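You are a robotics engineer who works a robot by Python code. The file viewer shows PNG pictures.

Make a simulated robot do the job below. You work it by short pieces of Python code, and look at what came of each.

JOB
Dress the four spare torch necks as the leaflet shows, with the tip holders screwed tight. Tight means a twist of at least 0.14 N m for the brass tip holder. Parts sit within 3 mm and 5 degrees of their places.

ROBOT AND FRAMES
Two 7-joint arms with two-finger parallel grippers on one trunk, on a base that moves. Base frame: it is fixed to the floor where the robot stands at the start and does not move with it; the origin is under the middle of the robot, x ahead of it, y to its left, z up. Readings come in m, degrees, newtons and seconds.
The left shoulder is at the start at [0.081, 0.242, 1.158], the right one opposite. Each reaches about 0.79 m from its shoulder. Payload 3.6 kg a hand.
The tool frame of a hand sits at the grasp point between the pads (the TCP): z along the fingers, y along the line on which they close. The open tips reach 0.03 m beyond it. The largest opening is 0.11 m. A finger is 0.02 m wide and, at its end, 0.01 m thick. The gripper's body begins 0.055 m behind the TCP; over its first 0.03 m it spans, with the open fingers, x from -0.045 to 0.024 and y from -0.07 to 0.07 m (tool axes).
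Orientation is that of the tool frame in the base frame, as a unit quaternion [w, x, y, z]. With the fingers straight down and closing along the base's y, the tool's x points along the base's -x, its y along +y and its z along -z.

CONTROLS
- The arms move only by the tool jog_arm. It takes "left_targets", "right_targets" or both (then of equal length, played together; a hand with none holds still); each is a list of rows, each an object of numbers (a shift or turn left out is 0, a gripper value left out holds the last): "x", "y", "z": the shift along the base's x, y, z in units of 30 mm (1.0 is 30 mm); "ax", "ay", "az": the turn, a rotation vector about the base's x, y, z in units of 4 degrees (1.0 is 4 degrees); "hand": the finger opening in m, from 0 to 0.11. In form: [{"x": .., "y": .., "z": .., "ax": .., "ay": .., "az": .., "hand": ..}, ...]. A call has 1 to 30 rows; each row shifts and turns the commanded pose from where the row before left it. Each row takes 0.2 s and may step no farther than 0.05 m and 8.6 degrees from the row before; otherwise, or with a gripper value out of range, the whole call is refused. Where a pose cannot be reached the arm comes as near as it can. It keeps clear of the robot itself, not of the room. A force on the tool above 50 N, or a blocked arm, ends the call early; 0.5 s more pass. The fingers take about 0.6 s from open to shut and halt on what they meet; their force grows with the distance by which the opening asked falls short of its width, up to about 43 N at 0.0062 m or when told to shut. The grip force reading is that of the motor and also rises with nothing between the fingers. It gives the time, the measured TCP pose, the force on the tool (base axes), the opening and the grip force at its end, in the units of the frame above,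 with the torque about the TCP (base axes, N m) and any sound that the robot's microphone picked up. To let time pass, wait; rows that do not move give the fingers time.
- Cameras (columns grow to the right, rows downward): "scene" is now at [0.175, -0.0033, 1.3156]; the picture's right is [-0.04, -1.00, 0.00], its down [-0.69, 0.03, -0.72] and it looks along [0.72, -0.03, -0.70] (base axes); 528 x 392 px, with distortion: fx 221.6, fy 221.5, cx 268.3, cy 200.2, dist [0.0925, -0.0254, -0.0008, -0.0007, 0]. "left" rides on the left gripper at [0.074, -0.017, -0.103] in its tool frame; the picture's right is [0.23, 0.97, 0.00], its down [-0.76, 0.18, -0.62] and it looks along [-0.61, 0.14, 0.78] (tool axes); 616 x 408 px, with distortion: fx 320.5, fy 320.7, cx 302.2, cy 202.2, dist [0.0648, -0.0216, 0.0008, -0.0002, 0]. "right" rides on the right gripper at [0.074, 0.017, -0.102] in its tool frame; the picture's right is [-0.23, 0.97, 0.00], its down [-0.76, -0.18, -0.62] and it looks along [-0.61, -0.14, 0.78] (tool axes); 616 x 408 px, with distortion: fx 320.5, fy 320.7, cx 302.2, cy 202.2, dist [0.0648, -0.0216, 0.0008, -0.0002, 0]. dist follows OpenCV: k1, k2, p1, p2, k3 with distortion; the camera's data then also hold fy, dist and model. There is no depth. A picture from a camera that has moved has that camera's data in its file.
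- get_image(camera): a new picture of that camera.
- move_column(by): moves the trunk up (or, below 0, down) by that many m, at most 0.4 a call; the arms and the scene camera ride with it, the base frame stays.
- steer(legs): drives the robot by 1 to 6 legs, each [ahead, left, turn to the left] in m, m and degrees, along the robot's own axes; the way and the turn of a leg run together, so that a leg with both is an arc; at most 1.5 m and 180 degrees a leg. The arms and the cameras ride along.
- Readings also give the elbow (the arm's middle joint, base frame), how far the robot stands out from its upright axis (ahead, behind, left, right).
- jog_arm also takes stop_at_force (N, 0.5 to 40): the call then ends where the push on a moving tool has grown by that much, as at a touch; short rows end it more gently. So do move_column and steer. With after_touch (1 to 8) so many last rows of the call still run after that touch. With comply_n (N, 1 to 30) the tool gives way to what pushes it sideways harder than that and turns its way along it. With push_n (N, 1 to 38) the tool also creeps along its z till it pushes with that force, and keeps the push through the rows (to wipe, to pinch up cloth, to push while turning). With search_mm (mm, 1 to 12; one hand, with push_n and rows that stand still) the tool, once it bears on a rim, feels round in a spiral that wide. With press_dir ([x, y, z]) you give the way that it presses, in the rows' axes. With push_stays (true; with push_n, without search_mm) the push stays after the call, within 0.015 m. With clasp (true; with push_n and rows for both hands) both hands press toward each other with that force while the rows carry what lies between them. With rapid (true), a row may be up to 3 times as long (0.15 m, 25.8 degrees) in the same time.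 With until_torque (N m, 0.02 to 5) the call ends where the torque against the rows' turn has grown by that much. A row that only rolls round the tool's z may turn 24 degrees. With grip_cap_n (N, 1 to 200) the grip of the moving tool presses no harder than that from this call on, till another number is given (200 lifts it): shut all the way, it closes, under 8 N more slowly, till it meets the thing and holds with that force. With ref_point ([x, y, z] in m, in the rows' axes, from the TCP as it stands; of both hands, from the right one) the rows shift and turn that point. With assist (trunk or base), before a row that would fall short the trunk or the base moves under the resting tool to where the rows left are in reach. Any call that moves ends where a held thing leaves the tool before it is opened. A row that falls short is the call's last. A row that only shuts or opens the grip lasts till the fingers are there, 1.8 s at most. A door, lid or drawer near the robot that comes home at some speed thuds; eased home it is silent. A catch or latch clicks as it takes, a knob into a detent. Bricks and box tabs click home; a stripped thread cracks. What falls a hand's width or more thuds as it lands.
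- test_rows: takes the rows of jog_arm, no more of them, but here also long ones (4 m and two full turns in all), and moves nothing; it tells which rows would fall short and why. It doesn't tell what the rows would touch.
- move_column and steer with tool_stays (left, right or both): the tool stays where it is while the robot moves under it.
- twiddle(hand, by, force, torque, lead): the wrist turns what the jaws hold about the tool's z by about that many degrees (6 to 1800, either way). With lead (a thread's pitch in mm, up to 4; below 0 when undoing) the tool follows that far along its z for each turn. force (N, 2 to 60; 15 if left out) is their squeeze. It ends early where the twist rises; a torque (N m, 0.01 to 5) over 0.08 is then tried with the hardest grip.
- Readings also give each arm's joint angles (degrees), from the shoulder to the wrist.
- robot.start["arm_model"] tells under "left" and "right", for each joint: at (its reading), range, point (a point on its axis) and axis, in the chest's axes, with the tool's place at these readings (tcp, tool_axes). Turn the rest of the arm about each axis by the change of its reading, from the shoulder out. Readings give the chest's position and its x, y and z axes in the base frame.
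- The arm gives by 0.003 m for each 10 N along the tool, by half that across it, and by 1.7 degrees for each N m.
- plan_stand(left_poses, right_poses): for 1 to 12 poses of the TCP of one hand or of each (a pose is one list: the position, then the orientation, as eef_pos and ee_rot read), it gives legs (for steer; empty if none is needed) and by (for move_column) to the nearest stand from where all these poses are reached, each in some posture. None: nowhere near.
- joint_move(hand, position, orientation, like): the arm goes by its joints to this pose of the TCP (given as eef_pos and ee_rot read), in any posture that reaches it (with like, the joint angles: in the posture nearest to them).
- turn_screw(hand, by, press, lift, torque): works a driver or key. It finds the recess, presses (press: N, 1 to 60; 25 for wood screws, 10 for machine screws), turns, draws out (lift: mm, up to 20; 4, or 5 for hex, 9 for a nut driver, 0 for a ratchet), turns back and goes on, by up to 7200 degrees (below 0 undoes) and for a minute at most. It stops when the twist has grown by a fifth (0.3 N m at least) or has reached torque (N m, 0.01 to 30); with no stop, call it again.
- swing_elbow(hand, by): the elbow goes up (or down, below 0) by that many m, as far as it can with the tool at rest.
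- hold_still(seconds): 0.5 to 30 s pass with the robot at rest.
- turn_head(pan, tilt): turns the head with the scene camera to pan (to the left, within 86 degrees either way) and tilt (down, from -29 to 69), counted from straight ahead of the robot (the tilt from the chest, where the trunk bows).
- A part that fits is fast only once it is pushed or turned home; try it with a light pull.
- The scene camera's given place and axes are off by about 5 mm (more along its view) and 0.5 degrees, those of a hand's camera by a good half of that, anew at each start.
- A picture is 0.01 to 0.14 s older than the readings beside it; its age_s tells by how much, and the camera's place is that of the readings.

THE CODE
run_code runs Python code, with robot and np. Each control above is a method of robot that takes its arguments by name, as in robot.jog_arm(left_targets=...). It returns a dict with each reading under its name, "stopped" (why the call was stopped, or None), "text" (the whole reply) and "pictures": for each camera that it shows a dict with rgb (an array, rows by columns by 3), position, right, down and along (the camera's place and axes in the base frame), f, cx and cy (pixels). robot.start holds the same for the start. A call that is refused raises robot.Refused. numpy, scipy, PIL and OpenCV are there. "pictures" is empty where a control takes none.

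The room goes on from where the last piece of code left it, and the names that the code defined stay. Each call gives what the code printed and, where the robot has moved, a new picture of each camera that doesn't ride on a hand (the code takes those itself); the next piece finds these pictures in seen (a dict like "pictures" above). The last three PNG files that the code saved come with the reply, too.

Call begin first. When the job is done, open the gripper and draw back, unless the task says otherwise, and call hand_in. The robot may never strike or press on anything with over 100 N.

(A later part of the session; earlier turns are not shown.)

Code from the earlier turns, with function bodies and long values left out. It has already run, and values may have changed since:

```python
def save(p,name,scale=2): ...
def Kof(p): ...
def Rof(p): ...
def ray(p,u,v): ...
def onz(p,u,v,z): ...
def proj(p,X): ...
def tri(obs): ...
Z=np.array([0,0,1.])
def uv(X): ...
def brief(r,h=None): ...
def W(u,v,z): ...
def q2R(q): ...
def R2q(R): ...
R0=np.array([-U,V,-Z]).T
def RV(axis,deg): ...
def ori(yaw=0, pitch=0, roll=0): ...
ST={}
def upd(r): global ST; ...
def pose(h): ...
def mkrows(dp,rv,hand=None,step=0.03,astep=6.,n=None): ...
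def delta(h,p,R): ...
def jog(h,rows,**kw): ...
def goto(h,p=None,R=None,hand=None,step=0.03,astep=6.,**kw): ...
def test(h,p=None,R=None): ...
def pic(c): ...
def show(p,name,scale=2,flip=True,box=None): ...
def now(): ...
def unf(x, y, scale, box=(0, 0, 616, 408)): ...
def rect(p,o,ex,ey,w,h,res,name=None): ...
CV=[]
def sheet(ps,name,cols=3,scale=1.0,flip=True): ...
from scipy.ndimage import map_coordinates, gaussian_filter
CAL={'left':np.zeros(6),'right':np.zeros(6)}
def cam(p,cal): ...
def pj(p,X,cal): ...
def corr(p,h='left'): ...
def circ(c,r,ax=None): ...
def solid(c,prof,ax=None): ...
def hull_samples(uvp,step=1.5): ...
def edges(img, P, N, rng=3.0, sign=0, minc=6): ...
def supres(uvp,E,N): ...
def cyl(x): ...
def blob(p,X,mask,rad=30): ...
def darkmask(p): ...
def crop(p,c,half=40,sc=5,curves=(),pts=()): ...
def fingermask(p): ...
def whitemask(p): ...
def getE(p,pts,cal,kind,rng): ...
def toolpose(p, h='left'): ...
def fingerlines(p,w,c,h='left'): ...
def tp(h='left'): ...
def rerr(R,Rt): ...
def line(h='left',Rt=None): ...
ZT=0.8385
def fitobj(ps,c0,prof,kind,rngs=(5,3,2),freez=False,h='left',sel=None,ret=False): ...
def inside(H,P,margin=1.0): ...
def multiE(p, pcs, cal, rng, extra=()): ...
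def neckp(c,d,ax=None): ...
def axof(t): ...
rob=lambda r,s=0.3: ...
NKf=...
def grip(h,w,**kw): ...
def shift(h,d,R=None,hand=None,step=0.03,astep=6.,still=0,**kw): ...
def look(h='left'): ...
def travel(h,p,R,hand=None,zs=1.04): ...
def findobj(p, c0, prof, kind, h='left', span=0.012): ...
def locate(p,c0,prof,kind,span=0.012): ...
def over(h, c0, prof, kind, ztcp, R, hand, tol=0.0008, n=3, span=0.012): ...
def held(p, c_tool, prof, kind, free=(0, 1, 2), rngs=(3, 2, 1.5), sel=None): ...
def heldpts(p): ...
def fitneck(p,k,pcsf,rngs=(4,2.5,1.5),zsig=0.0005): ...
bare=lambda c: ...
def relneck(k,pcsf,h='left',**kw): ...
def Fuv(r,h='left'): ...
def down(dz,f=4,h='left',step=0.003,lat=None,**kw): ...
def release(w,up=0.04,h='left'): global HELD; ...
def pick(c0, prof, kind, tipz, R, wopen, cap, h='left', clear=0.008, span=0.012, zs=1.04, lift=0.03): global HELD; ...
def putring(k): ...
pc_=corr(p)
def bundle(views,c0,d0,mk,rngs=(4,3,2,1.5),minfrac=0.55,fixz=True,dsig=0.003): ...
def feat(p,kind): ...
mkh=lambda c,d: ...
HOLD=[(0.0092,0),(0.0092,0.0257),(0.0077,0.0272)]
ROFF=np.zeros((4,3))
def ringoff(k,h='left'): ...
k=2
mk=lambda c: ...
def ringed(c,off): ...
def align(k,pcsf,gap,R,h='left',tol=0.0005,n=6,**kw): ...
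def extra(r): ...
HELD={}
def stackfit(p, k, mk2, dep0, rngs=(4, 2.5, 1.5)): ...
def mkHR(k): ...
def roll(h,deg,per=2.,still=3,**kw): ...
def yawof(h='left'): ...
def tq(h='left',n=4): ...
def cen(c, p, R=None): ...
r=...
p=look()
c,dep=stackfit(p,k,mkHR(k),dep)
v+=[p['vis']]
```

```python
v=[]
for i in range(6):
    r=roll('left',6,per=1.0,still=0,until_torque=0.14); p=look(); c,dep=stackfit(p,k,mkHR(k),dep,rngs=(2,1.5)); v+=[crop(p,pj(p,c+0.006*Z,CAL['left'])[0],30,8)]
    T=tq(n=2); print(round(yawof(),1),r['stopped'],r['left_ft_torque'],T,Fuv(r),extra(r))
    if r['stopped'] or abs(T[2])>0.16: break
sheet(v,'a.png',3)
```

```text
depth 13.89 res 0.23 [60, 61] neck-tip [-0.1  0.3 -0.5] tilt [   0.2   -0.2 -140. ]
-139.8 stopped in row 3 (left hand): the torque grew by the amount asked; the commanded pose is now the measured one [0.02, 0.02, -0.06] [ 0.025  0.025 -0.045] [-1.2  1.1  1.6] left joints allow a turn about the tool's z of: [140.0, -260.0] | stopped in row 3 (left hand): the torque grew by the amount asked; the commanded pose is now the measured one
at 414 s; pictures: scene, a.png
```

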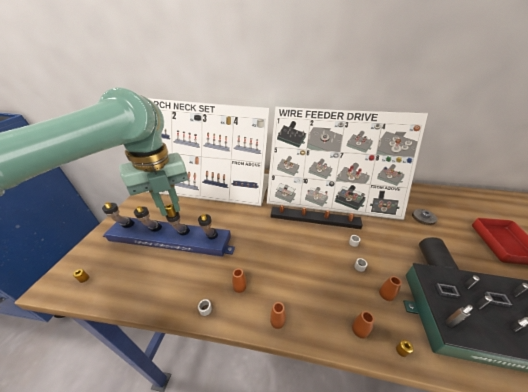

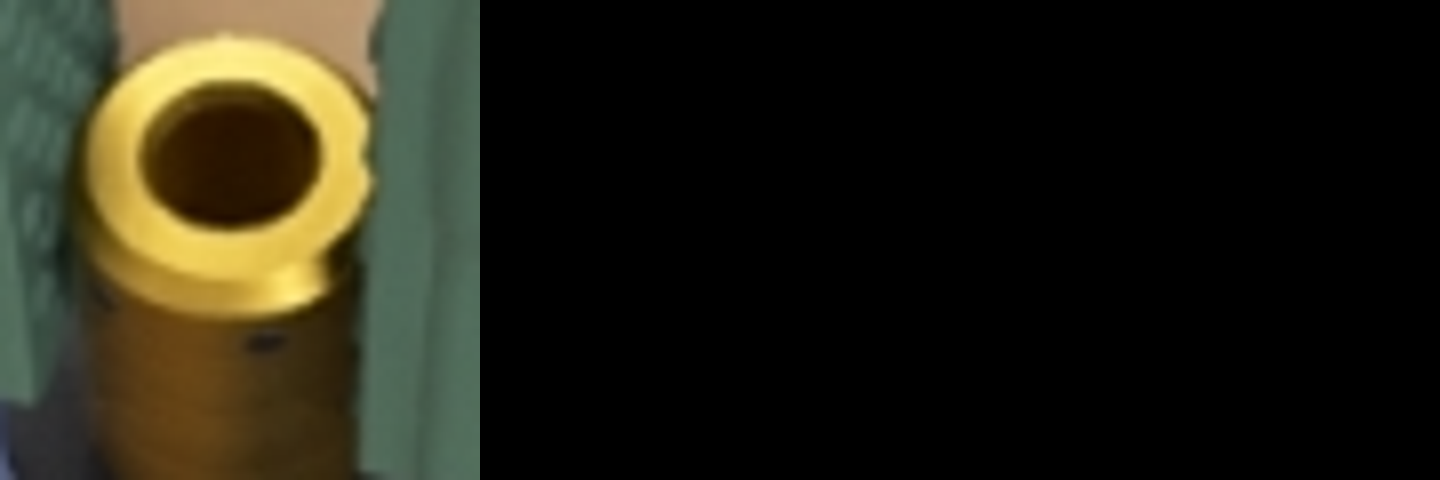

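```python
def holeang(p,c,dep,ret=False):
    h=p['h']; o=cam(p,CAL[h])[0]-c; a0=np.degrees(np.arctan2(o[1],o[0])); A=a0+np.arange(-45,45.1,0.5); zs=np.arange(0.017,0.0245,0.00025)
    X=np.array([[c+np.array([0.0093*np.cos(np.radians(a)),0.0093*np.sin(np.radians(a)),z-dep]) for a in A] for z in zs])
    q=pj(p,X.reshape(-1,3),CAL[h]); im=map_coordinates(p['rgb'][...,0].astype(float),[q[:,1],q[:,0]],order=3).reshape(len(zs),len(A))
    s=gaussian_filter(im,(1.5,4)); bg=gaussian_filter(im,(1.5,24)); d=(s/bg)[:,20:-20]; i,j=np.unravel_index(np.argmin(d),d.shape)
    return round(A[20+j]%60,1),round(zs[i]*1000,1),round(d[i,j],2)
print(holeang(p,c,dep))
for i in range(3):
    T0=tq(n=2)
    r=roll('left',6,per=0.5,still=0,until_torque=0.22); p=look(); c,dep=stackfit(p,k,mkHR(k),dep,rngs=(2,1.5))
    print(T0[2],round(yawof(),1),r['stopped'],r['left_ft_torque'],holeang(p,c,dep))
    if r['stopped']: break
```

```text
(np.float64(40.9), np.float64(22.8), np.float64(0.65))
  depth 13.27 res 0.29 [63, 59] neck-tip [-0.2  0.2 -1. ] tilt [   0.4    0.1 -140.7]
-0.04 -140.6 stopped in row 4 (left hand): the torque grew by the amount asked; the commanded pose is now the measured one [0.03, 0.0, -0.12] (np.float64(40.6), np.float64(22.5), np.float64(0.74))
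at 416 s; pictures: scene
```

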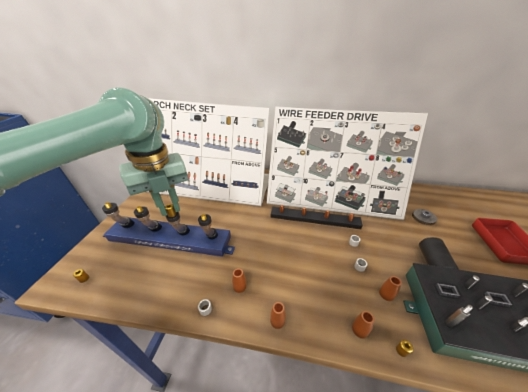

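```python
for i in range(12):
    r=roll('left',0.3,per=0.3,still=0); T=r['left_ft_torque'][2]; T2=now()['left_ft_torque'][2]; p=look(); c,e,n=fitneck(p,k,lambda c:[q for q in mkHR(k)(c,dep)],rngs=(2,1.5))
    print(r['clock'],round(rerr(p['R'],R0)[2],2),r['left_joint angles'][6],T,T2,holeang(p,c,dep)[0])
    if min(T,T2)>0.17 or max(T,T2)>0.23: break
```

```text
416.6 -140.6 -58.4 -0.07 -0.03 40.1
417.5 -140.84 -58.5 0.16 0.07 39.9
418.3 -141.13 -58.7 0.24 0.12 40.2
at 419 s; pictures: scene
```

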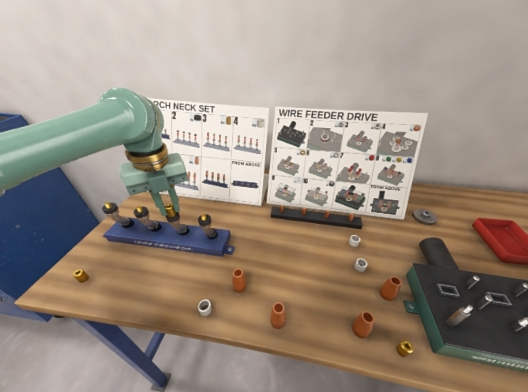

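```python
release(0.034,0.045)
BA=onz(corr(CV[0]),*unf(33,274,1),ZT+0.027)-0.027*Z; print(uv(BA))
v=pick(BA,HOLD,'brass',0.009,ori(0),0.04,20,zs=1.05)
def setholder(k):
    travel('left',NKf[k]+Z*(HELD['c'][2]+0.028),ori(),zs=1.05)
    v0=ringoff(k); mk=lambda c:ringed(c,ROFF[k])
    d,p=align(k,mk,0.003,ori(),tol=0.0006); v1=p['vis']
    r=down(0.014,f=4,step=0.001); d,p=relneck(k,mk)
    return d,[v0,v1,p['vis']]
k=0; d,v2=setholder(k); sheet(v+v2,'a.png',5,0.7)
```

```text
[0.5064 0.8612 0.8385]
  off [ 1.7  2.8 -9.9] res 0.24 tilt [0.14 0.43 0.1 ]
  off [-0.2  0.9  0. ] res 0.16 tilt [ 0.11 -0.19  0.12]
  at grip [ -1.4  -1.1 -38.5] 0.22
  at grip [ -0.5  -0.1 -38.2] 0.24
  grip w 0.0184 f 17.1 F [-0.2  0.   0.6]
  held [ 0.5  0.  38.2] [ 0.3 -0.3 39.4] 0.1 [ 0.6 -0.4 38.8] 0.17 w 0.0184
  ring offset [0.65 0.04 0.  ] [15, 87] 0.14
  neck-part [  1.79  -0.81 -29.57] res 0.12 103 tilt [-0.15 -0.12] map [ 0.5 -0.2  0. ]
  neck-part [ 1.19 -0.5  -3.32] res 0.12 69 tilt [-0.1   0.01] map [ 0.3 -1.6  0. ]
  neck-part [-0.03 -0.69 -2.92] res 0.13 72 tilt [-0.03 -0.06] map [-0.3 -0.3 -0.3]
  neck-part [ 0.04  0.33 -3.44] res 0.12 74 tilt [-0.07 -0.08] map [ 0.7 -1.1 -0.1]
  down 14.0 stop: stopped in row 6 (left hand): the force on the tool changed by as much as was asked; the commanded pose now lies on the row's line, as far along as the tool got F [-2.5 -0.3 -0.7] z 0.9994 w 0.0175 []
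  neck-part [-1.03  0.12  1.02] res 0.1 66 tilt [0.01 0.18] map [ 0.4 -1.6 -0.2]
at 443 s; pictures: scene, a.png
```

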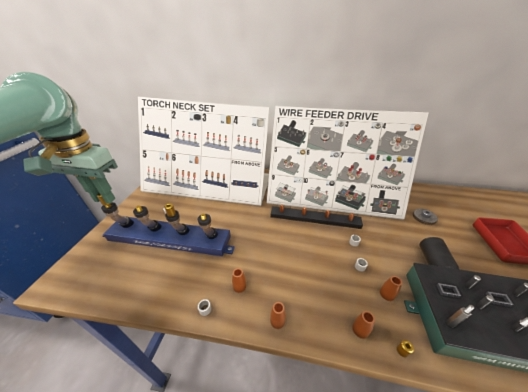

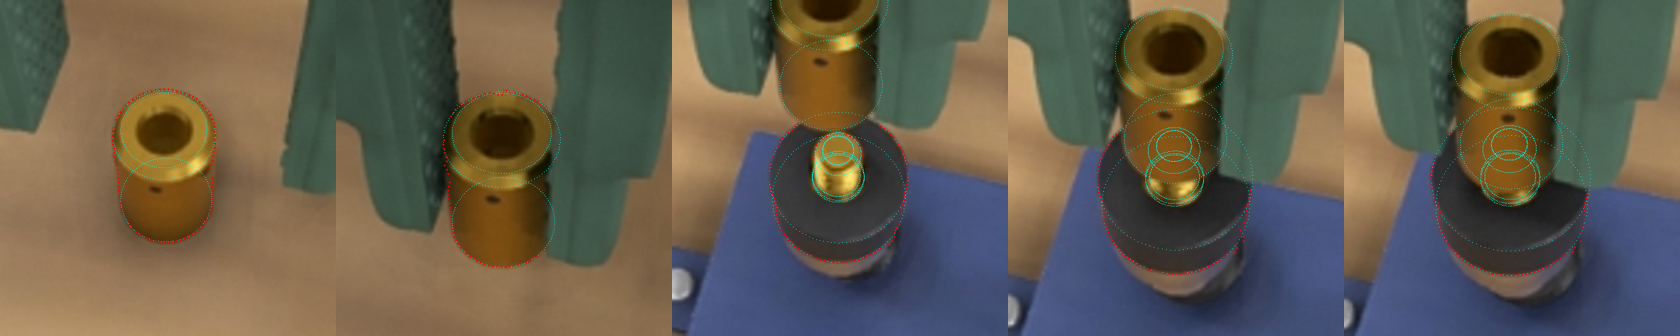

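```python
def insert(k,mk,target,f=4,tol=0.001,n=5,over_=0.003,step=0.001,d=None):
    # lower until the part bears at about the target depth; correct sideways at early touches
    if d is None: d,p=relneck(k,mk)
    for i in range(n):
        lat=d*[1,1,0]*0.8
        if np.linalg.norm(lat)>0.0004: shift('left',lat)
        r=down(target-d[2]+over_,f=f,step=step); d,p=relneck(k,mk)
        if d[2]>target-tol: break
    return d,p,r
mk=lambda c:ringed(c,ROFF[k])
d,p,r=insert(k,mk,0.0064,d=d,n=2); print(held(p,HELD['c'],HOLD,'brass')); sheet([p['vis']],'a.png',1)
```

```text
down 8.4 stop: stopped in row 7 (left hand): the force on the tool changed by as much as was asked; the commanded pose now lies on the row's line, as far along as the tool got F [-1.3 -0.1 -1.8] z 0.9939 w 0.0175 []
  neck-part [0.3  0.06 6.2 ] res 0.16 57 tilt [0.03 0.05] map [-0.3 -1.5  0.2]
(array([ 0.0025, -0.0003,  0.0377]), np.float64(0.13853109627987692))
at 445 s; pictures: scene, a.png
```

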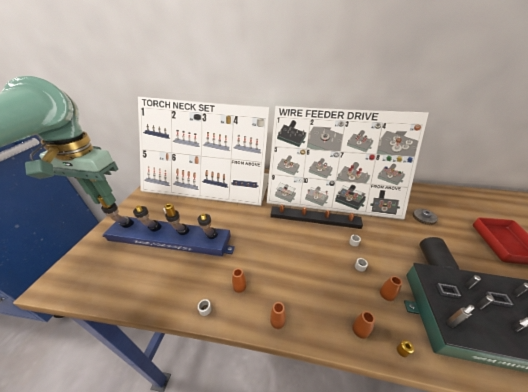

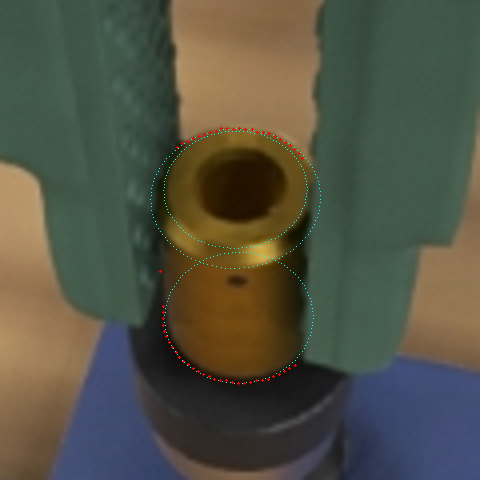

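```python
HELD={}
r=upd(robot.twiddle(hand='left',by=1700,force=28,torque=0.2,lead=1.5)); brief(r,'left')
p=look(); c,dep=stackfit(p,k,mkHR(k),0.0125); sheet([p['vis']],'a.png',1)
```

```text
t=508.2 stop=the twist at the wrist rose to the torque asked for
 left: pos=[0.9146 0.5417 0.9917] q=[-0.002  1.    -0.026  0.003] F=[-0.2 -0.8  0.5] T=[-0.01  0.   -0.01] w=0.0288 gf=0.1 J=[77.8, 61.9, -53.4, 79.9, 124.5, -131.7, -99.8]
 fingers rolled: 1101.0 | strokes: 8 | stopped: the twist at the wrist rose to the torque asked for
  depth 13.01 res 0.28 [99, 80] neck-tip [-0.8 -0.1  0.6] tilt [   0.6    0.1 -160.4]
at 508 s; pictures: scene, a.png
```

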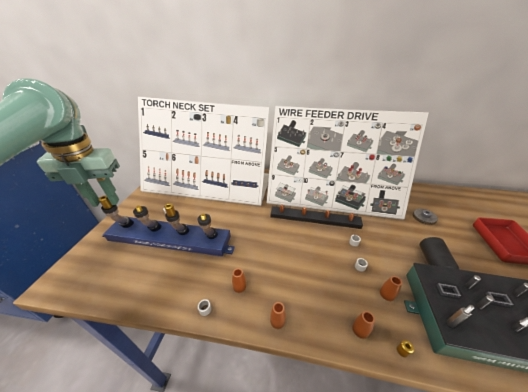

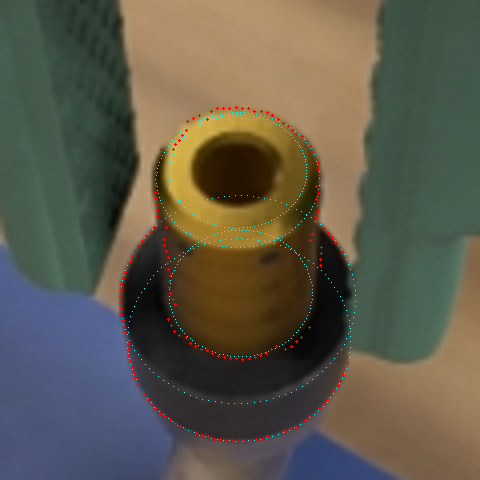

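```python
def prove(c,p,dep,k,lim=0.2,n=16,step=0.35):
    y=rerr(p['R'],R0)[2]; cen(c,p,ori(y)); r=grip('left',0.0,grip_cap_n=200); now()
    p=look(); cc,e,_=fitneck(p,k,lambda c:mkHR(k)(c,dep),rngs=(2,1.5)); a0=holeang(p,cc,dep)[0]; Ts=[]
    for i in range(n):
        r=roll('left',step,per=step,still=0); T=r['left_ft_torque'][2]; Ts.append(T)
        if T>=lim: break
    p=look(); cc,e,_=fitneck(p,k,lambda c:mkHR(k)(c,dep),rngs=(2,1.5)); print('  twist',Ts,'hole',a0,holeang(p,cc,dep)[0],'w',r['left_grip_width'],r['left_grasp_force'])
    return Ts[-1]>=lim
print(prove(c,p,dep,k))
```

```text
twist [0.11, 0.2] hole 34.2 34.3 w 0.0175 42.9
True
at 511 s; pictures: scene
```

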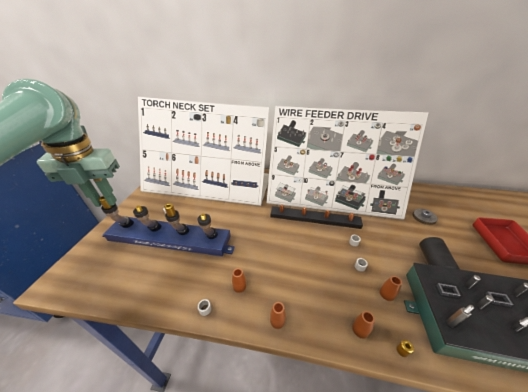

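```python
release(0.034,0.06)
r=goto('left',W(0.56,0.62,1.08),ori(-60),step=0.04,astep=8); r=goto('left',W(0.50,0.42,1.06),ori(0),hand=0.11,step=0.04,astep=8); brief(r,'left')
robot.turn_head(pan=-60,tilt=45); save(pic('scene'),'a.png',2)
robot.turn_head(pan=0,tilt=45)
print(test('left',W(0.50,0.24,1.05),ori(0)))
print(test('left',W(0.483,0.185,0.88),ori(0)))
print(test('left',W(0.483,0.185,0.88),ori(-60)))
```

```text
t=519.5 stop=None
 left: pos=[0.6225 0.1945 1.062 ] q=[0.003 0.194 0.981 0.001] F=[ 1.9 -0.3 -0.7] T=[0.   0.03 0.03] w=0.1099 gf=0.0 J=[130.4, 19.9, -103.2, 114.6, 142.8, -92.3, 115.6]
 left joints allow a turn about the tool's z of: [340.0, -90.0]
every row is in reach
every row is in reach
every row is in reach
at 523 s; pictures: scene, a.png
```

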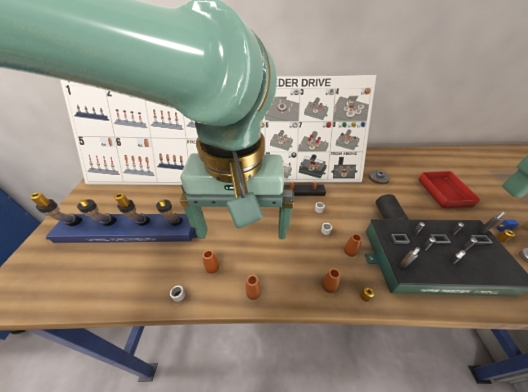

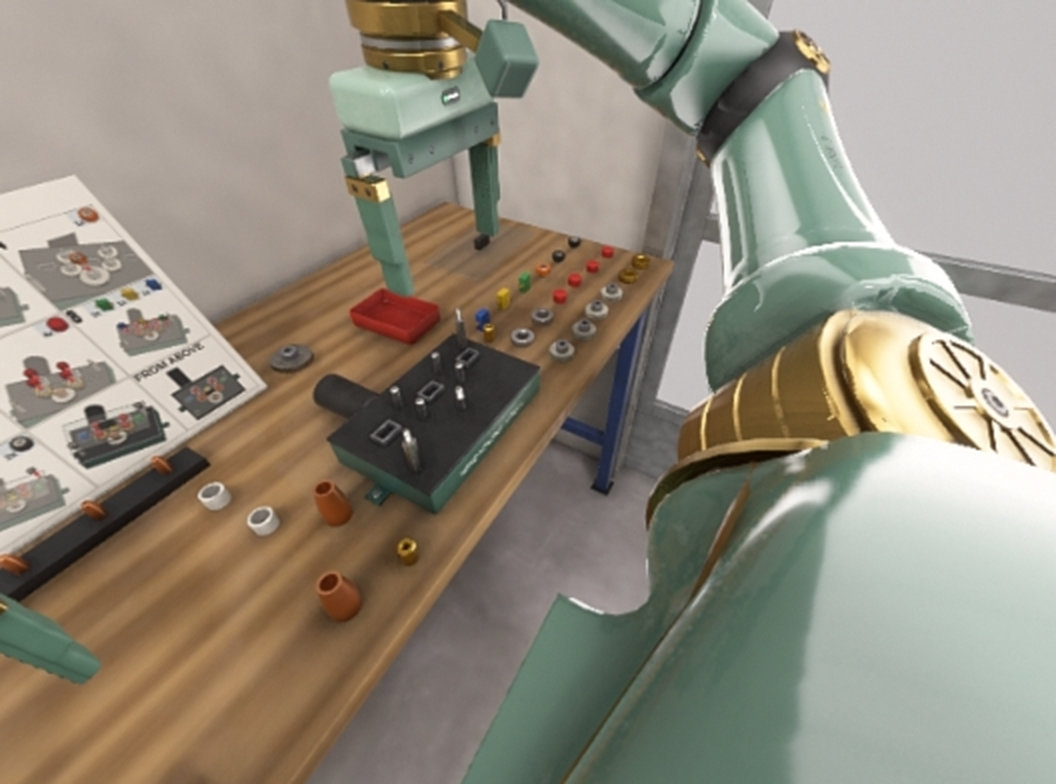

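```python
r=goto('right',W(0.50,-0.14,1.15),ori(0)); brief(r,'right')
SV=[]
for (u,v,z,yaw) in [(0.50,0.42,1.02,0),(0.50,0.24,1.03,0),(0.50,0.24,1.03,-50),(0.60,0.28,1.03,-30)]:
    r=goto('left',W(u,v,z),ori(yaw),step=0.04,astep=8)
    if r['stopped'] or 'reach' in r['text']: brief(r,'left')
    SV.append(look())
sheet(SV,'a.png',2,1.4)
```

```text
t=525.3 stop=None
 right: pos=[ 0.4071 -0.3212  1.1489] q=[0.    0.196 0.981 0.002] F=[-0.4  0.2 -0.2] T=[ 0.02  0.   -0.01] w=0.1099 gf=0.0 J=[152.8, 84.1, -113.6, 96.2, -156.2, 165.0, 118.5]
 right joints allow a turn about the tool's z of: [50.0, -290.0]
at 531 s; pictures: scene, a.png
```

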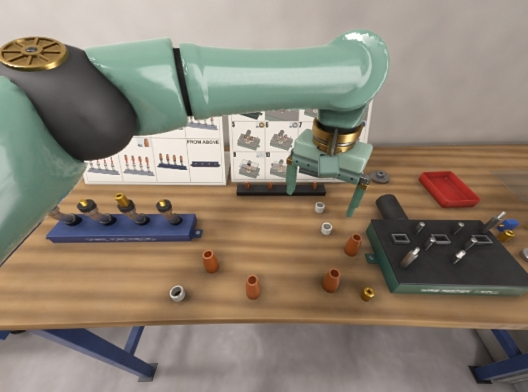

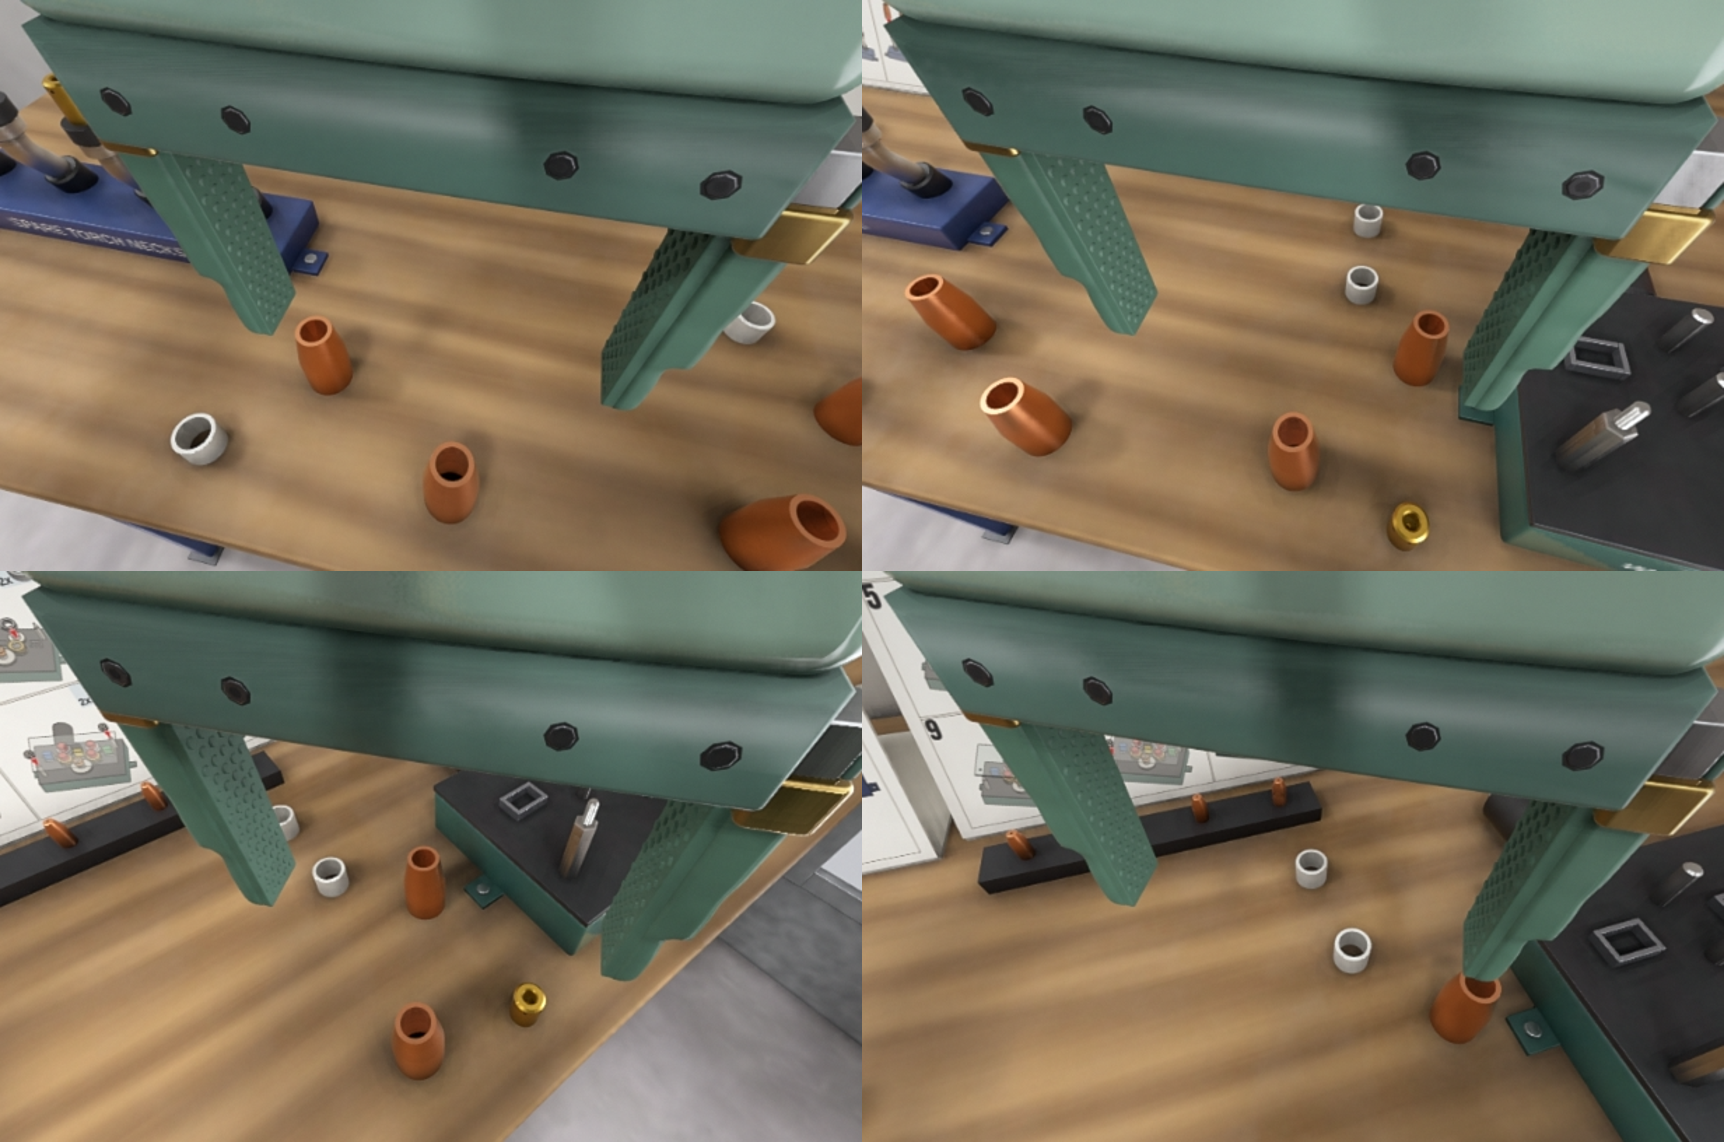

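```python
def sp(x,y,views=SV,cols=2,sc=1.4):
    w,h=int(616*sc),int(408*sc); i=int(x//w)+cols*int(y//h); return (corr(views[i]),*unf(x%w,y%h,sc))
pts=dict(brC=[(1409,522),(529,998)],nzC=[(1293,431),(416,1021),(817,518)],nzD=[(1431,325),(423,858),(1483,990)],nzB=[(451,461),(1002,395)],nzA=[(314,330),(925,288)],
 whB=[(1362,278),(330,870),(1352,943)],whC=[(1368,213),(1311,862)],post=[(1642,408),(592,805)],feedFL=[(1504,538),(574,953)],tip1=[(1013,836)],)
MAP={}
for n,l in pts.items():
    if len(l)>1: X,e=tri([sp(*a) for a in l]); MAP[n]=X; print(n,uv(X),(np.array(e)*1000).round(1))
for a in [(1013,836),(1199,797),(1279,783)]: print(uv(onz(*sp(*a),0.88)))
X,e=tri([sp(1013,836),(pc_,*unf(945,528,2))]); print(uv(X),e)
X,e=tri([sp(1199,797),sp(146,785)]); print(uv(X),e)
X,e=tri([sp(52,822),(pc_,*unf(1108,560,2))]); print(uv(X),e)
```

```text
brC [0.485  0.1787 0.8639] [0.3 0.3]
nzC [0.5068 0.2468 0.8929] [0.5 0.6 0.2]
nzD [0.588  0.1817 0.8997] [1.6 1.1 1.6]
nzB [0.491  0.4114 0.8926] [0. 0.]
nzA [0.5473 0.5088 0.8924] [0. 0.]
whB [0.6519 0.2278 0.857 ] [0.5 0.8 0.3]
whC [0.7253 0.2345 0.8598] [0.3 0.3]
post [0.5297 0.1035 0.9493] [0.9 0.9]
feedFL [0.4922 0.1273 0.8519] [0.9 0.9]
[0.7951 0.4426 0.88  ]
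[0.7991 0.3066 0.88  ]
[0.7972 0.2406 0.88  ]
[0.7999 0.444  0.8776] [0.0016011440517504029, 0.0016011440517505213]
[0.796  0.3073 0.8825] [0.000834501119311404, 0.0008345011193113879]
[0.8012 0.3753 0.8778] [0.0003005861056365745, 0.00030058610563666157]
at 531 s; pictures: none, as the robot has not moved
```

```python
BC=np.r_[MAP['brC'][:2],ZT]
v=pick(BC,HOLD,'brass',0.009,ori(-70),0.038,20,zs=1.04)
r=goto('left',np.r_[pose('left')[0][:2],1.06]); r=goto('left',W(0.56,0.5,1.06),ori(0),step=0.04,astep=8)
k=1; d,v2=setholder(k); sheet(v+v2,'a.png',5,0.7)
```

```text
t=535.3 stop=None
 left: pos=[ 0.5173 -0.0189  1.0398] q=[0.001 0.723 0.691 0.   ] F=[-0.6  0.3  0.8] T=[-0.02  0.01  0.01] w=0.0376 gf=0.0 J=[112.6, -23.3, -88.2, 69.0, 137.9, -110.9, 58.3]
 left hand out of reach, approached as far as the arm can: row 1 (row 1: joint 2 at its end (1 is at the shoulder); short by 0.023 m and 0.0 degrees) | left joints allow a turn about the tool's z of: [230.0, -120.0]
Traceback (most recent call last):
  File "code62", line 3, in <module>
    v=pick(BC,HOLD,'brass',0.009,ori(-70),0.038,20,zs=1.04)
  File "code33", line 11, in pick
    travel(h,c0+Z*(H+0.03+clear+0.012),R,hand=wopen,zs=zs)
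    ~~~~~~^^^^^^^^^^^^^^^^^^^^^^^^^^^^^^^^^^^^^^^^^^^^^^^^
  File "code28", line 18, in travel
    if r['stopped'] or 'reach' in r['text']: brief(r,h); raise RuntimeError('travel2')
                                                         ^^^^^^^^^^^^^^^^^^^^^^^^^^^^^
RuntimeError: travel2
at 535 s; pictures: scene
```

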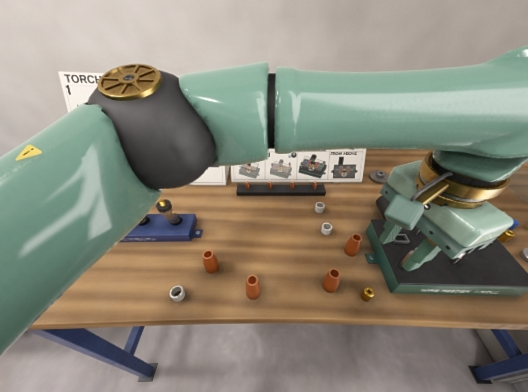

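```python
def base():
    x,y,h=ST['robot x, y, heading']; return uv(np.array([x,y,0]))[:2],h
def drive(u,v,hd=-22.4):
    now(); x,y,h=ST['robot x, y, heading']; d=W(u,v,0)[:2]-[x,y]; a=np.radians(h)
    leg=[float(d[0]*np.cos(a)+d[1]*np.sin(a)),float(-d[0]*np.sin(a)+d[1]*np.cos(a)),float(hd-h) if abs(hd-h)>1 else 0.]
    r=upd(robot.steer(legs=[leg])); s=r['stopped']; now(); print('  base',base(),s,extra(r))
    if s: raise RuntimeError('drive')
now(); r=goto('left',W(0.52,0.42,1.06),ori(-30)); brief(r,'left'); print(base())
drive(0.12,0.19)
print(test('left',BC+Z*0.04,ori(-70)))
print(test('left',NKf[1]+Z*0.03,ori(0)))
```

```text
t=538.1 stop=None
 left: pos=[0.6404 0.187  1.0602] q=[ 0.     0.444  0.896 -0.002] F=[0.1 0.2 0.3] T=[ 0.01  0.03 -0.03] w=0.0376 gf=0.0 J=[121.9, 21.1, -96.2, 110.8, 141.4, -101.8, 88.7]
 left joints allow a turn about the tool's z of: [310.0, -120.0]
(array([0.1167, 0.3758]), -22.0)
  base (array([0.1228, 0.1963]), -22.2) None 
every row is in reach
every row is in reach
at 541 s; pictures: scene
```

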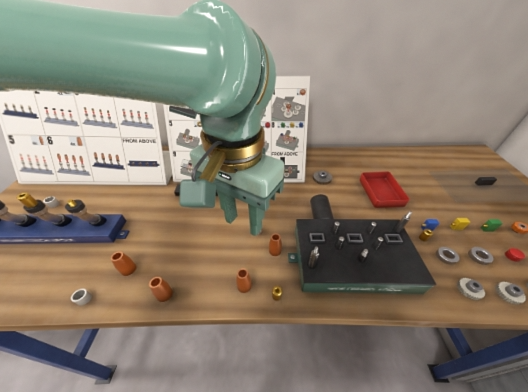

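```python
v=pick(BC,HOLD,'brass',0.009,ori(-70),0.038,20,zs=1.04); sheet(v,'a.png',2,0.8); print(ST['left_joint angles'])
```

```text
off [  0.   -0.3 -12.5] res 0.31 tilt [-0.2  -0.02 -0.04]
  off [ 0.1 -0.6 -1. ] res 0.42 tilt [-0.14  0.03 -0.13]
  at grip [ -1.4   1.3 -37.7] 0.37
  at grip [ -0.1  -0.2 -37.4] 0.49
  grip w 0.0186 f 16.7 F [ 0.  -0.  -0.2]
  held [-0.2  0.  37.4] [ 0.5 -0.8 35.8] 0.2 [-0.1 -0.6 36.6] 0.22 w 0.0186
[95.8, 10.0, -97.4, 110.6, 114.8, -101.2, 62.5]
at 551 s; pictures: scene, a.png
```

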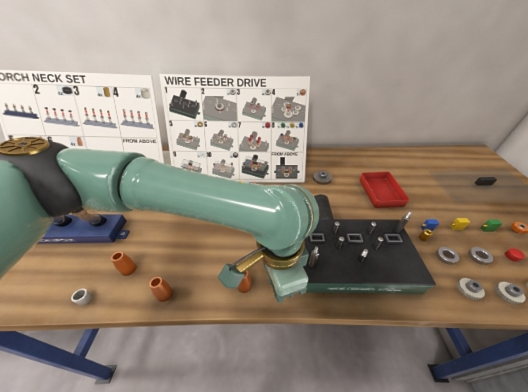

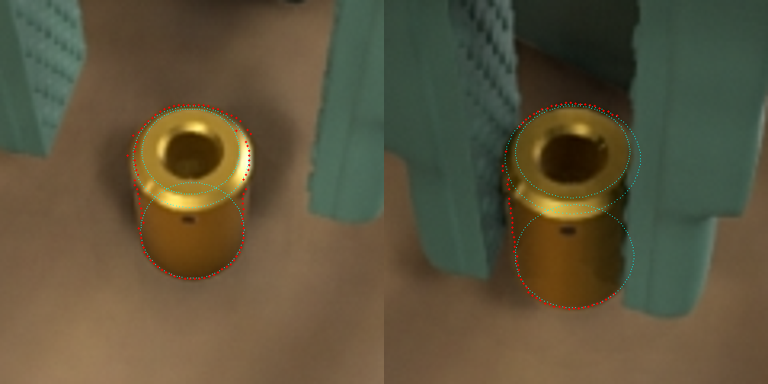

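```python
r=goto('left',np.r_[pose('left')[0][:2],1.05]); r=goto('left',W(0.60,0.38,1.05),ori(0),step=0.04,astep=8)
r=goto('left',W(0.60,0.38,0.97),ori(0))
p=look(); cf,e=held(p,HELD['c'],HOLD,'brass'); print(cf,e); v=[p['vis']]
cz,e=held(p,[cf[0],cf[1],(cf[2]+0.0374)/2],HOLD,'brass',(0,1)); print(cz,e); HELD['c']=cz
k=3; d,v2=setholder(k); sheet(v+v2,'a.png',4,0.8)
```

```text
[-0.0006 -0.0002  0.0381] 0.11530989312939255
[-0.0004 -0.0003  0.0377] 0.13535003665730017
  ring offset [ 0.63 -0.25  0.  ] [16, 90] 0.17
  neck-part [ -0.75   2.93 -25.34] res 0.12 106 tilt [ 0.24 -0.26] map [ 0.3 -0.1 -0. ]
  neck-part [ 0.27 -0.05 -4.73] res 0.13 71 tilt [ 0.2  -0.31] map [ 0.5  0.2 -0.1]
  down 14.0 stop: stopped in row 15 (left hand): the force on the tool changed by as much as was asked; the commanded pose now lies on the row's line, as far along as the tool got F [-1.1 -0.4  1.5] z 0.9917 w 0.0186 []
  neck-part [-0.15 -0.09  7.55] res 0.11 52 tilt [ 0.18 -0.23] map [-1.   1.5 -0. ]
at 564 s; pictures: scene, a.png
```

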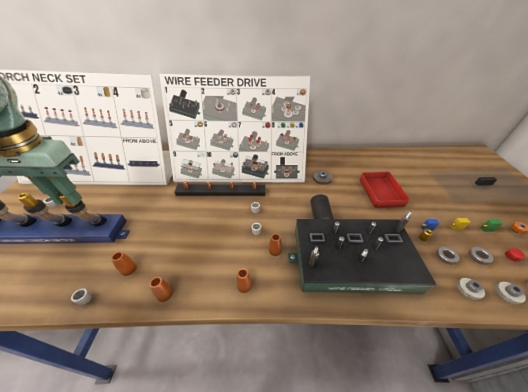

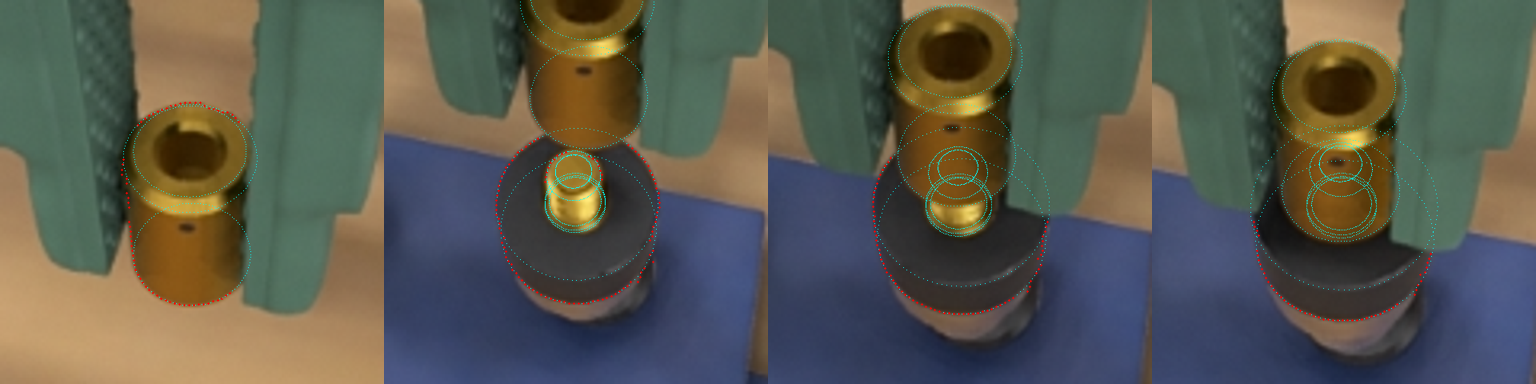

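```python
HELD={}
r=upd(robot.twiddle(hand='left',by=1500,force=28,torque=0.2,lead=1.7)); brief(r,'left')
p=look(); c,dep=stackfit(p,k,mkHR(k),0.0125); sheet([p['vis']],'a.png',1)
if r['stopped'] and dep>0.012: print(prove(c,p,dep,k))
```

```text
t=626.7 stop=the twist at the wrist rose to the torque asked for
 left: pos=[0.8254 0.3203 0.9893] q=[ 0.001  0.988 -0.155  0.006] F=[ 0.1 -0.5  0.1] T=[-0.02  0.04  0.02] w=0.0297 gf=0.0 J=[80.7, 60.7, -58.4, 88.5, 126.9, -130.3, -104.6]
 fingers rolled: 1111.0 | strokes: 8 | stopped: the twist at the wrist rose to the torque asked for
  depth 13.13 res 0.29 [78, 80] neck-tip [-1.4  0.2  3.1] tilt [   1.1   -0.  -175.4]
  twist [0.18, 0.21] hole 31.6 30.9 w 0.0175 43.2
True
at 629 s; pictures: scene, a.png
```

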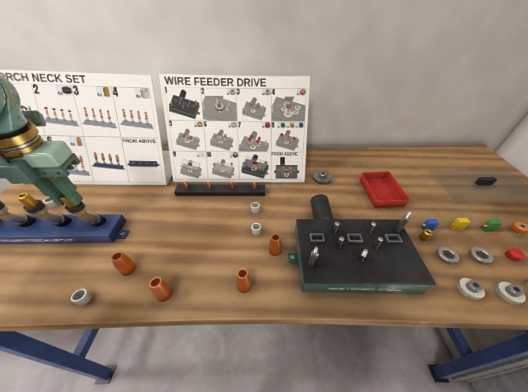

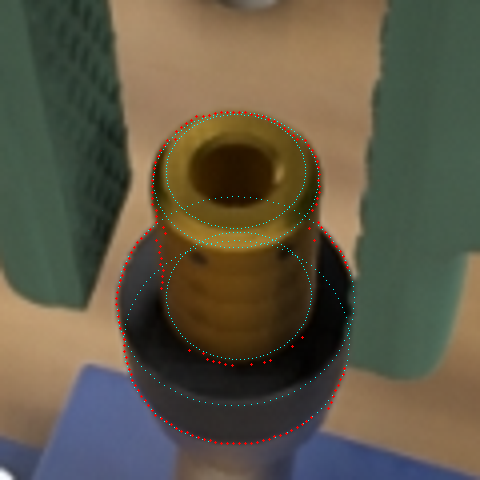

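```python
release(0.034,0.07)
r=goto('left',W(0.58,0.45,1.08),ori(-80),step=0.04,astep=8); r=goto('left',W(0.55,0.30,1.08),ori(-20),hand=0.09,step=0.04,astep=8); brief(r)
print(ST['stands out'],uv(np.array(ST['right_elbow'])))
robot.turn_head(pan=-55,tilt=50); pw=pic('scene'); save(pw,'a.png',2)
robot.turn_head(pan=0,tilt=45)
```

```text
t=638.5 stop=None
 left: pos=[0.6229 0.0657 1.0791] q=[-0.001  0.364  0.931  0.   ] F=[-0.1  0.9  0.2] T=[ 0.   -0.01 -0.03] w=0.0902 gf=0.0 J=[131.2, 29.7, -105.8, 110.1, 145.8, -98.5, 84.5]
 right: pos=[ 0.338  -0.4893  1.1485] q=[0.    0.197 0.98  0.002] F=[-0.4 -0.2  0. ] T=[0.01 0.01 0.01] w=0.1099 gf=0.0 J=[156.7, 83.7, -117.5, 95.9, -155.0, 164.2, 119.2]
 left joints allow a turn about the tool's z of: [300.0, -120.0]
[0.484, 0.292, 0.438, 0.611] [ 0.2514 -0.352   1.1994]
at 642 s; pictures: scene, a.png
```

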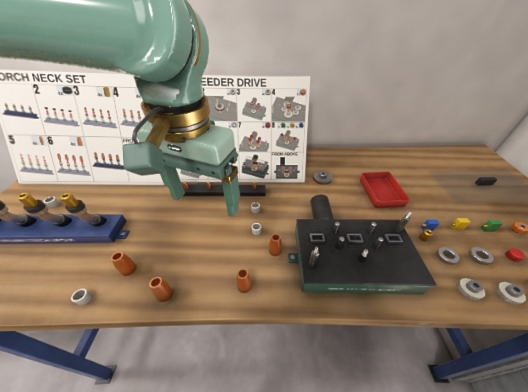

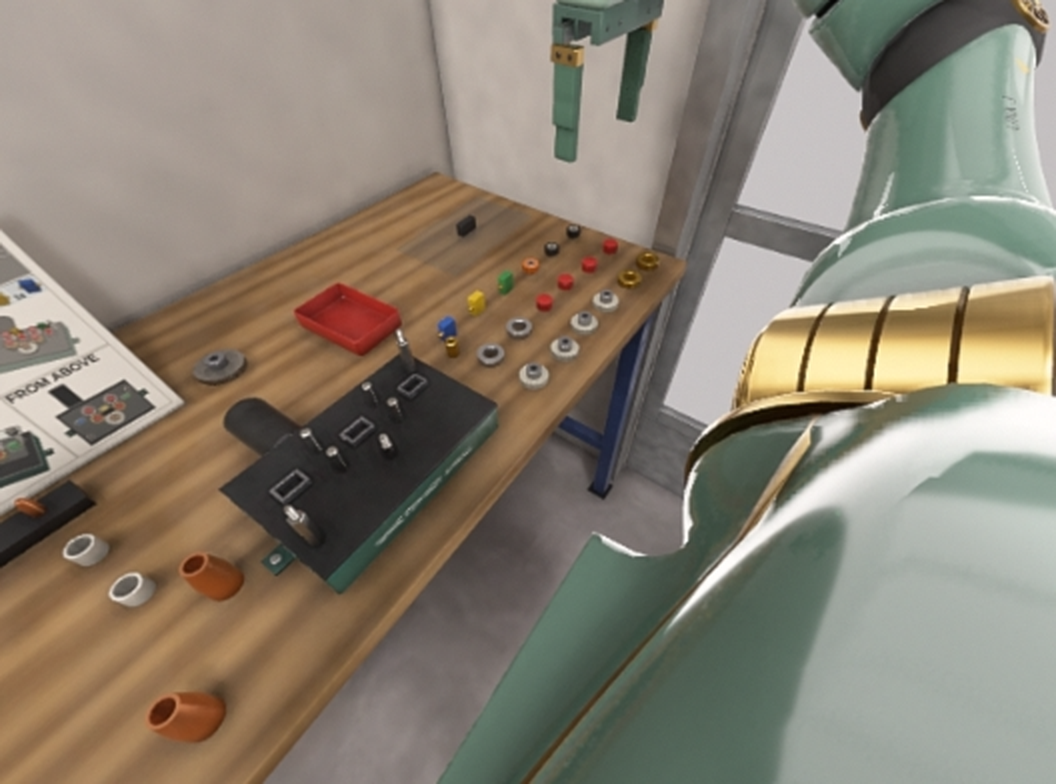

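```python
for n,(u,v,z) in dict(corner=(342,130,ZT),leg=(300,246,0),wall1=(318,236,0),wall2=(340,250,0),brD=(226,171,ZT+0.027),blue=(223,161,ZT+0.025),ring=(245,176,ZT+0.01)).items(): print(n,uv(onz(pw,u,v,z)))
sc=pic('scene')
print(tri([(pw,199,165),(sc,408,215)]),uv(tri([(pw,199,165),(sc,408,215)])[0]))
```

```text
corner [ 0.4563 -0.6198  0.8385]
leg [ 0.4947 -0.5655  0.    ]
wall1 [ 0.4338 -0.701   0.    ]
wall2 [ 0.2736 -0.6899  0.    ]
brD [ 0.6335 -0.1907  0.8655]
blue [ 0.6725 -0.2201  0.8635]
ring [ 0.5881 -0.2195  0.8485]
(array([ 0.5287, -0.3257,  0.957 ]), [0.005168674101298878, 0.005168674101299096]) [ 0.6133 -0.0975  0.957 ]
at 642 s; pictures: none, as the robot has not moved
```

```python
r=goto('left',W(0.52,0.62,1.10),ori(0),step=0.04,astep=8)
mkw=lambda c,d:[(solid(c,[(d[0],0),(d[0],d[1])]),'white',[])]
WB,_,_=bundle(SV,np.r_[MAP['whB'][:2],ZT],[0.0122,0.0193],mkw,dsig=0.0002)
WC,_,_=bundle(SV,np.r_[MAP['whC'][:2],ZT],[0.0122,0.0193],mkw,dsig=0.0002)
RVW=[]
for (u,v,z,yaw,pt) in [(0.58,0.05,1.08,0,0),(0.63,0.22,1.03,0,0),(0.655,0.25,0.97,0,0),(0.655,0.25,0.97,0,15),(0.655,0.25,0.97,45,0),(0.655,0.25,0.98,90,0),(0.66,0.24,0.98,135,0),(0.66,0.24,0.98,180,0),(0.66,0.24,1.03,135,0)]:
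    r=goto('right',W(u,v,z),ori(yaw,pt),hand=0.07,step=0.04,astep=8)
    if r['stopped'] or 'reach' in r['text']: brief(r,'right'); break
    now(); p=pic('right'); p['st']=ST; RVW.append(p)
print(ST['right_joint angles']); sheet(RVW,'a.png',3,0.8)
```

```text
4 [0.6514 0.2279 0.8385] [12.1894 19.3717] 0.23641142621102376
2 [0.7274 0.2334 0.8385] [12.2218 19.3304] 0.25236443987769164
t=646.2 stop=None
 right: pos=[ 0.5051 -0.2487  1.0978] q=[-0.001  0.194  0.981  0.002] F=[ 0.1 -0.3 -0.5] T=[-0.03 -0.02 -0.02] w=0.0698 gf=0.0 J=[95.4, 46.9, -57.8, 112.2, -154.5, 162.7, 173.6]
 right hand out of reach, approached as far as the arm can: row 8 (row 8: joint 6, 7 at its end (1 is at the shoulder); short by 0.01 m and 0.0 degrees) | right joints allow a turn about the tool's z of: [0.0, -360.0]
[95.4, 46.9, -57.8, 112.2, -154.5, 162.7, 173.6]
Traceback (most recent call last):
  File "code69", line 11, in <module>
    print(ST['right_joint angles']); sheet(RVW,'a.png',3,0.8)
                                     ~~~~~^^^^^^^^^^^^^^^^^^^
  File "code16", line 15, in sheet
    w,h=ims[0].size; w2,h2=int(w*scale),int(h*scale); rows=(len(ims)+cols-1)//cols
        ~~~^^^
IndexError: list index out of range
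at 646 s; pictures: scene
```

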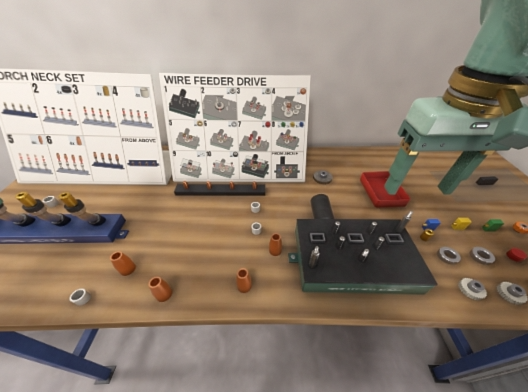

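```python
RVW=[]
for (u,v,z,yaw,pt) in [(0.60,0.05,1.08,90,0),(0.65,0.22,1.03,90,0),(0.655,0.25,0.98,90,0),(0.655,0.25,0.98,90,15),(0.655,0.25,0.98,60,0),(0.66,0.24,0.98,135,0),(0.66,0.24,0.98,180,0),(0.66,0.24,0.98,220,0),(0.66,0.24,1.03,135,0)]:
    t=test('right',W(u,v,z),ori(yaw,pt))
    if 'every row' not in t: print(u,v,z,yaw,t); continue
    r=goto('right',W(u,v,z),ori(yaw,pt),hand=0.07,step=0.04,astep=8)
    if r['stopped'] or 'reach' in r['text']: brief(r,'right'); break
    now(); p=pic('right'); p['st']=ST; RVW.append(p); print(ST['right_joint angles'])
sheet(RVW,'a.png',3,0.8)
```

```text
[105.4, 34.3, -76.5, 101.6, -131.0, 133.2, 110.2]
[102.1, 3.1, -80.0, 70.3, -135.2, 124.7, 114.0]
[96.3, -2.4, -81.3, 64.6, -137.5, 118.7, 116.5]
[87.5, 4.8, -69.5, 74.1, -137.4, 110.7, 120.2]
[93.9, -3.5, -77.0, 63.7, -144.6, 123.4, 142.7]
[100.9, -0.8, -87.8, 64.5, -127.0, 112.9, 73.7]
[104.0, -0.9, -92.8, 64.2, -119.6, 108.2, 30.5]
[106.4, -1.3, -96.7, 64.3, -114.3, 104.9, -7.6]
[107.2, -1.5, -88.1, 62.8, -123.7, 116.4, 70.9]
at 666 s; pictures: scene, a.png
```

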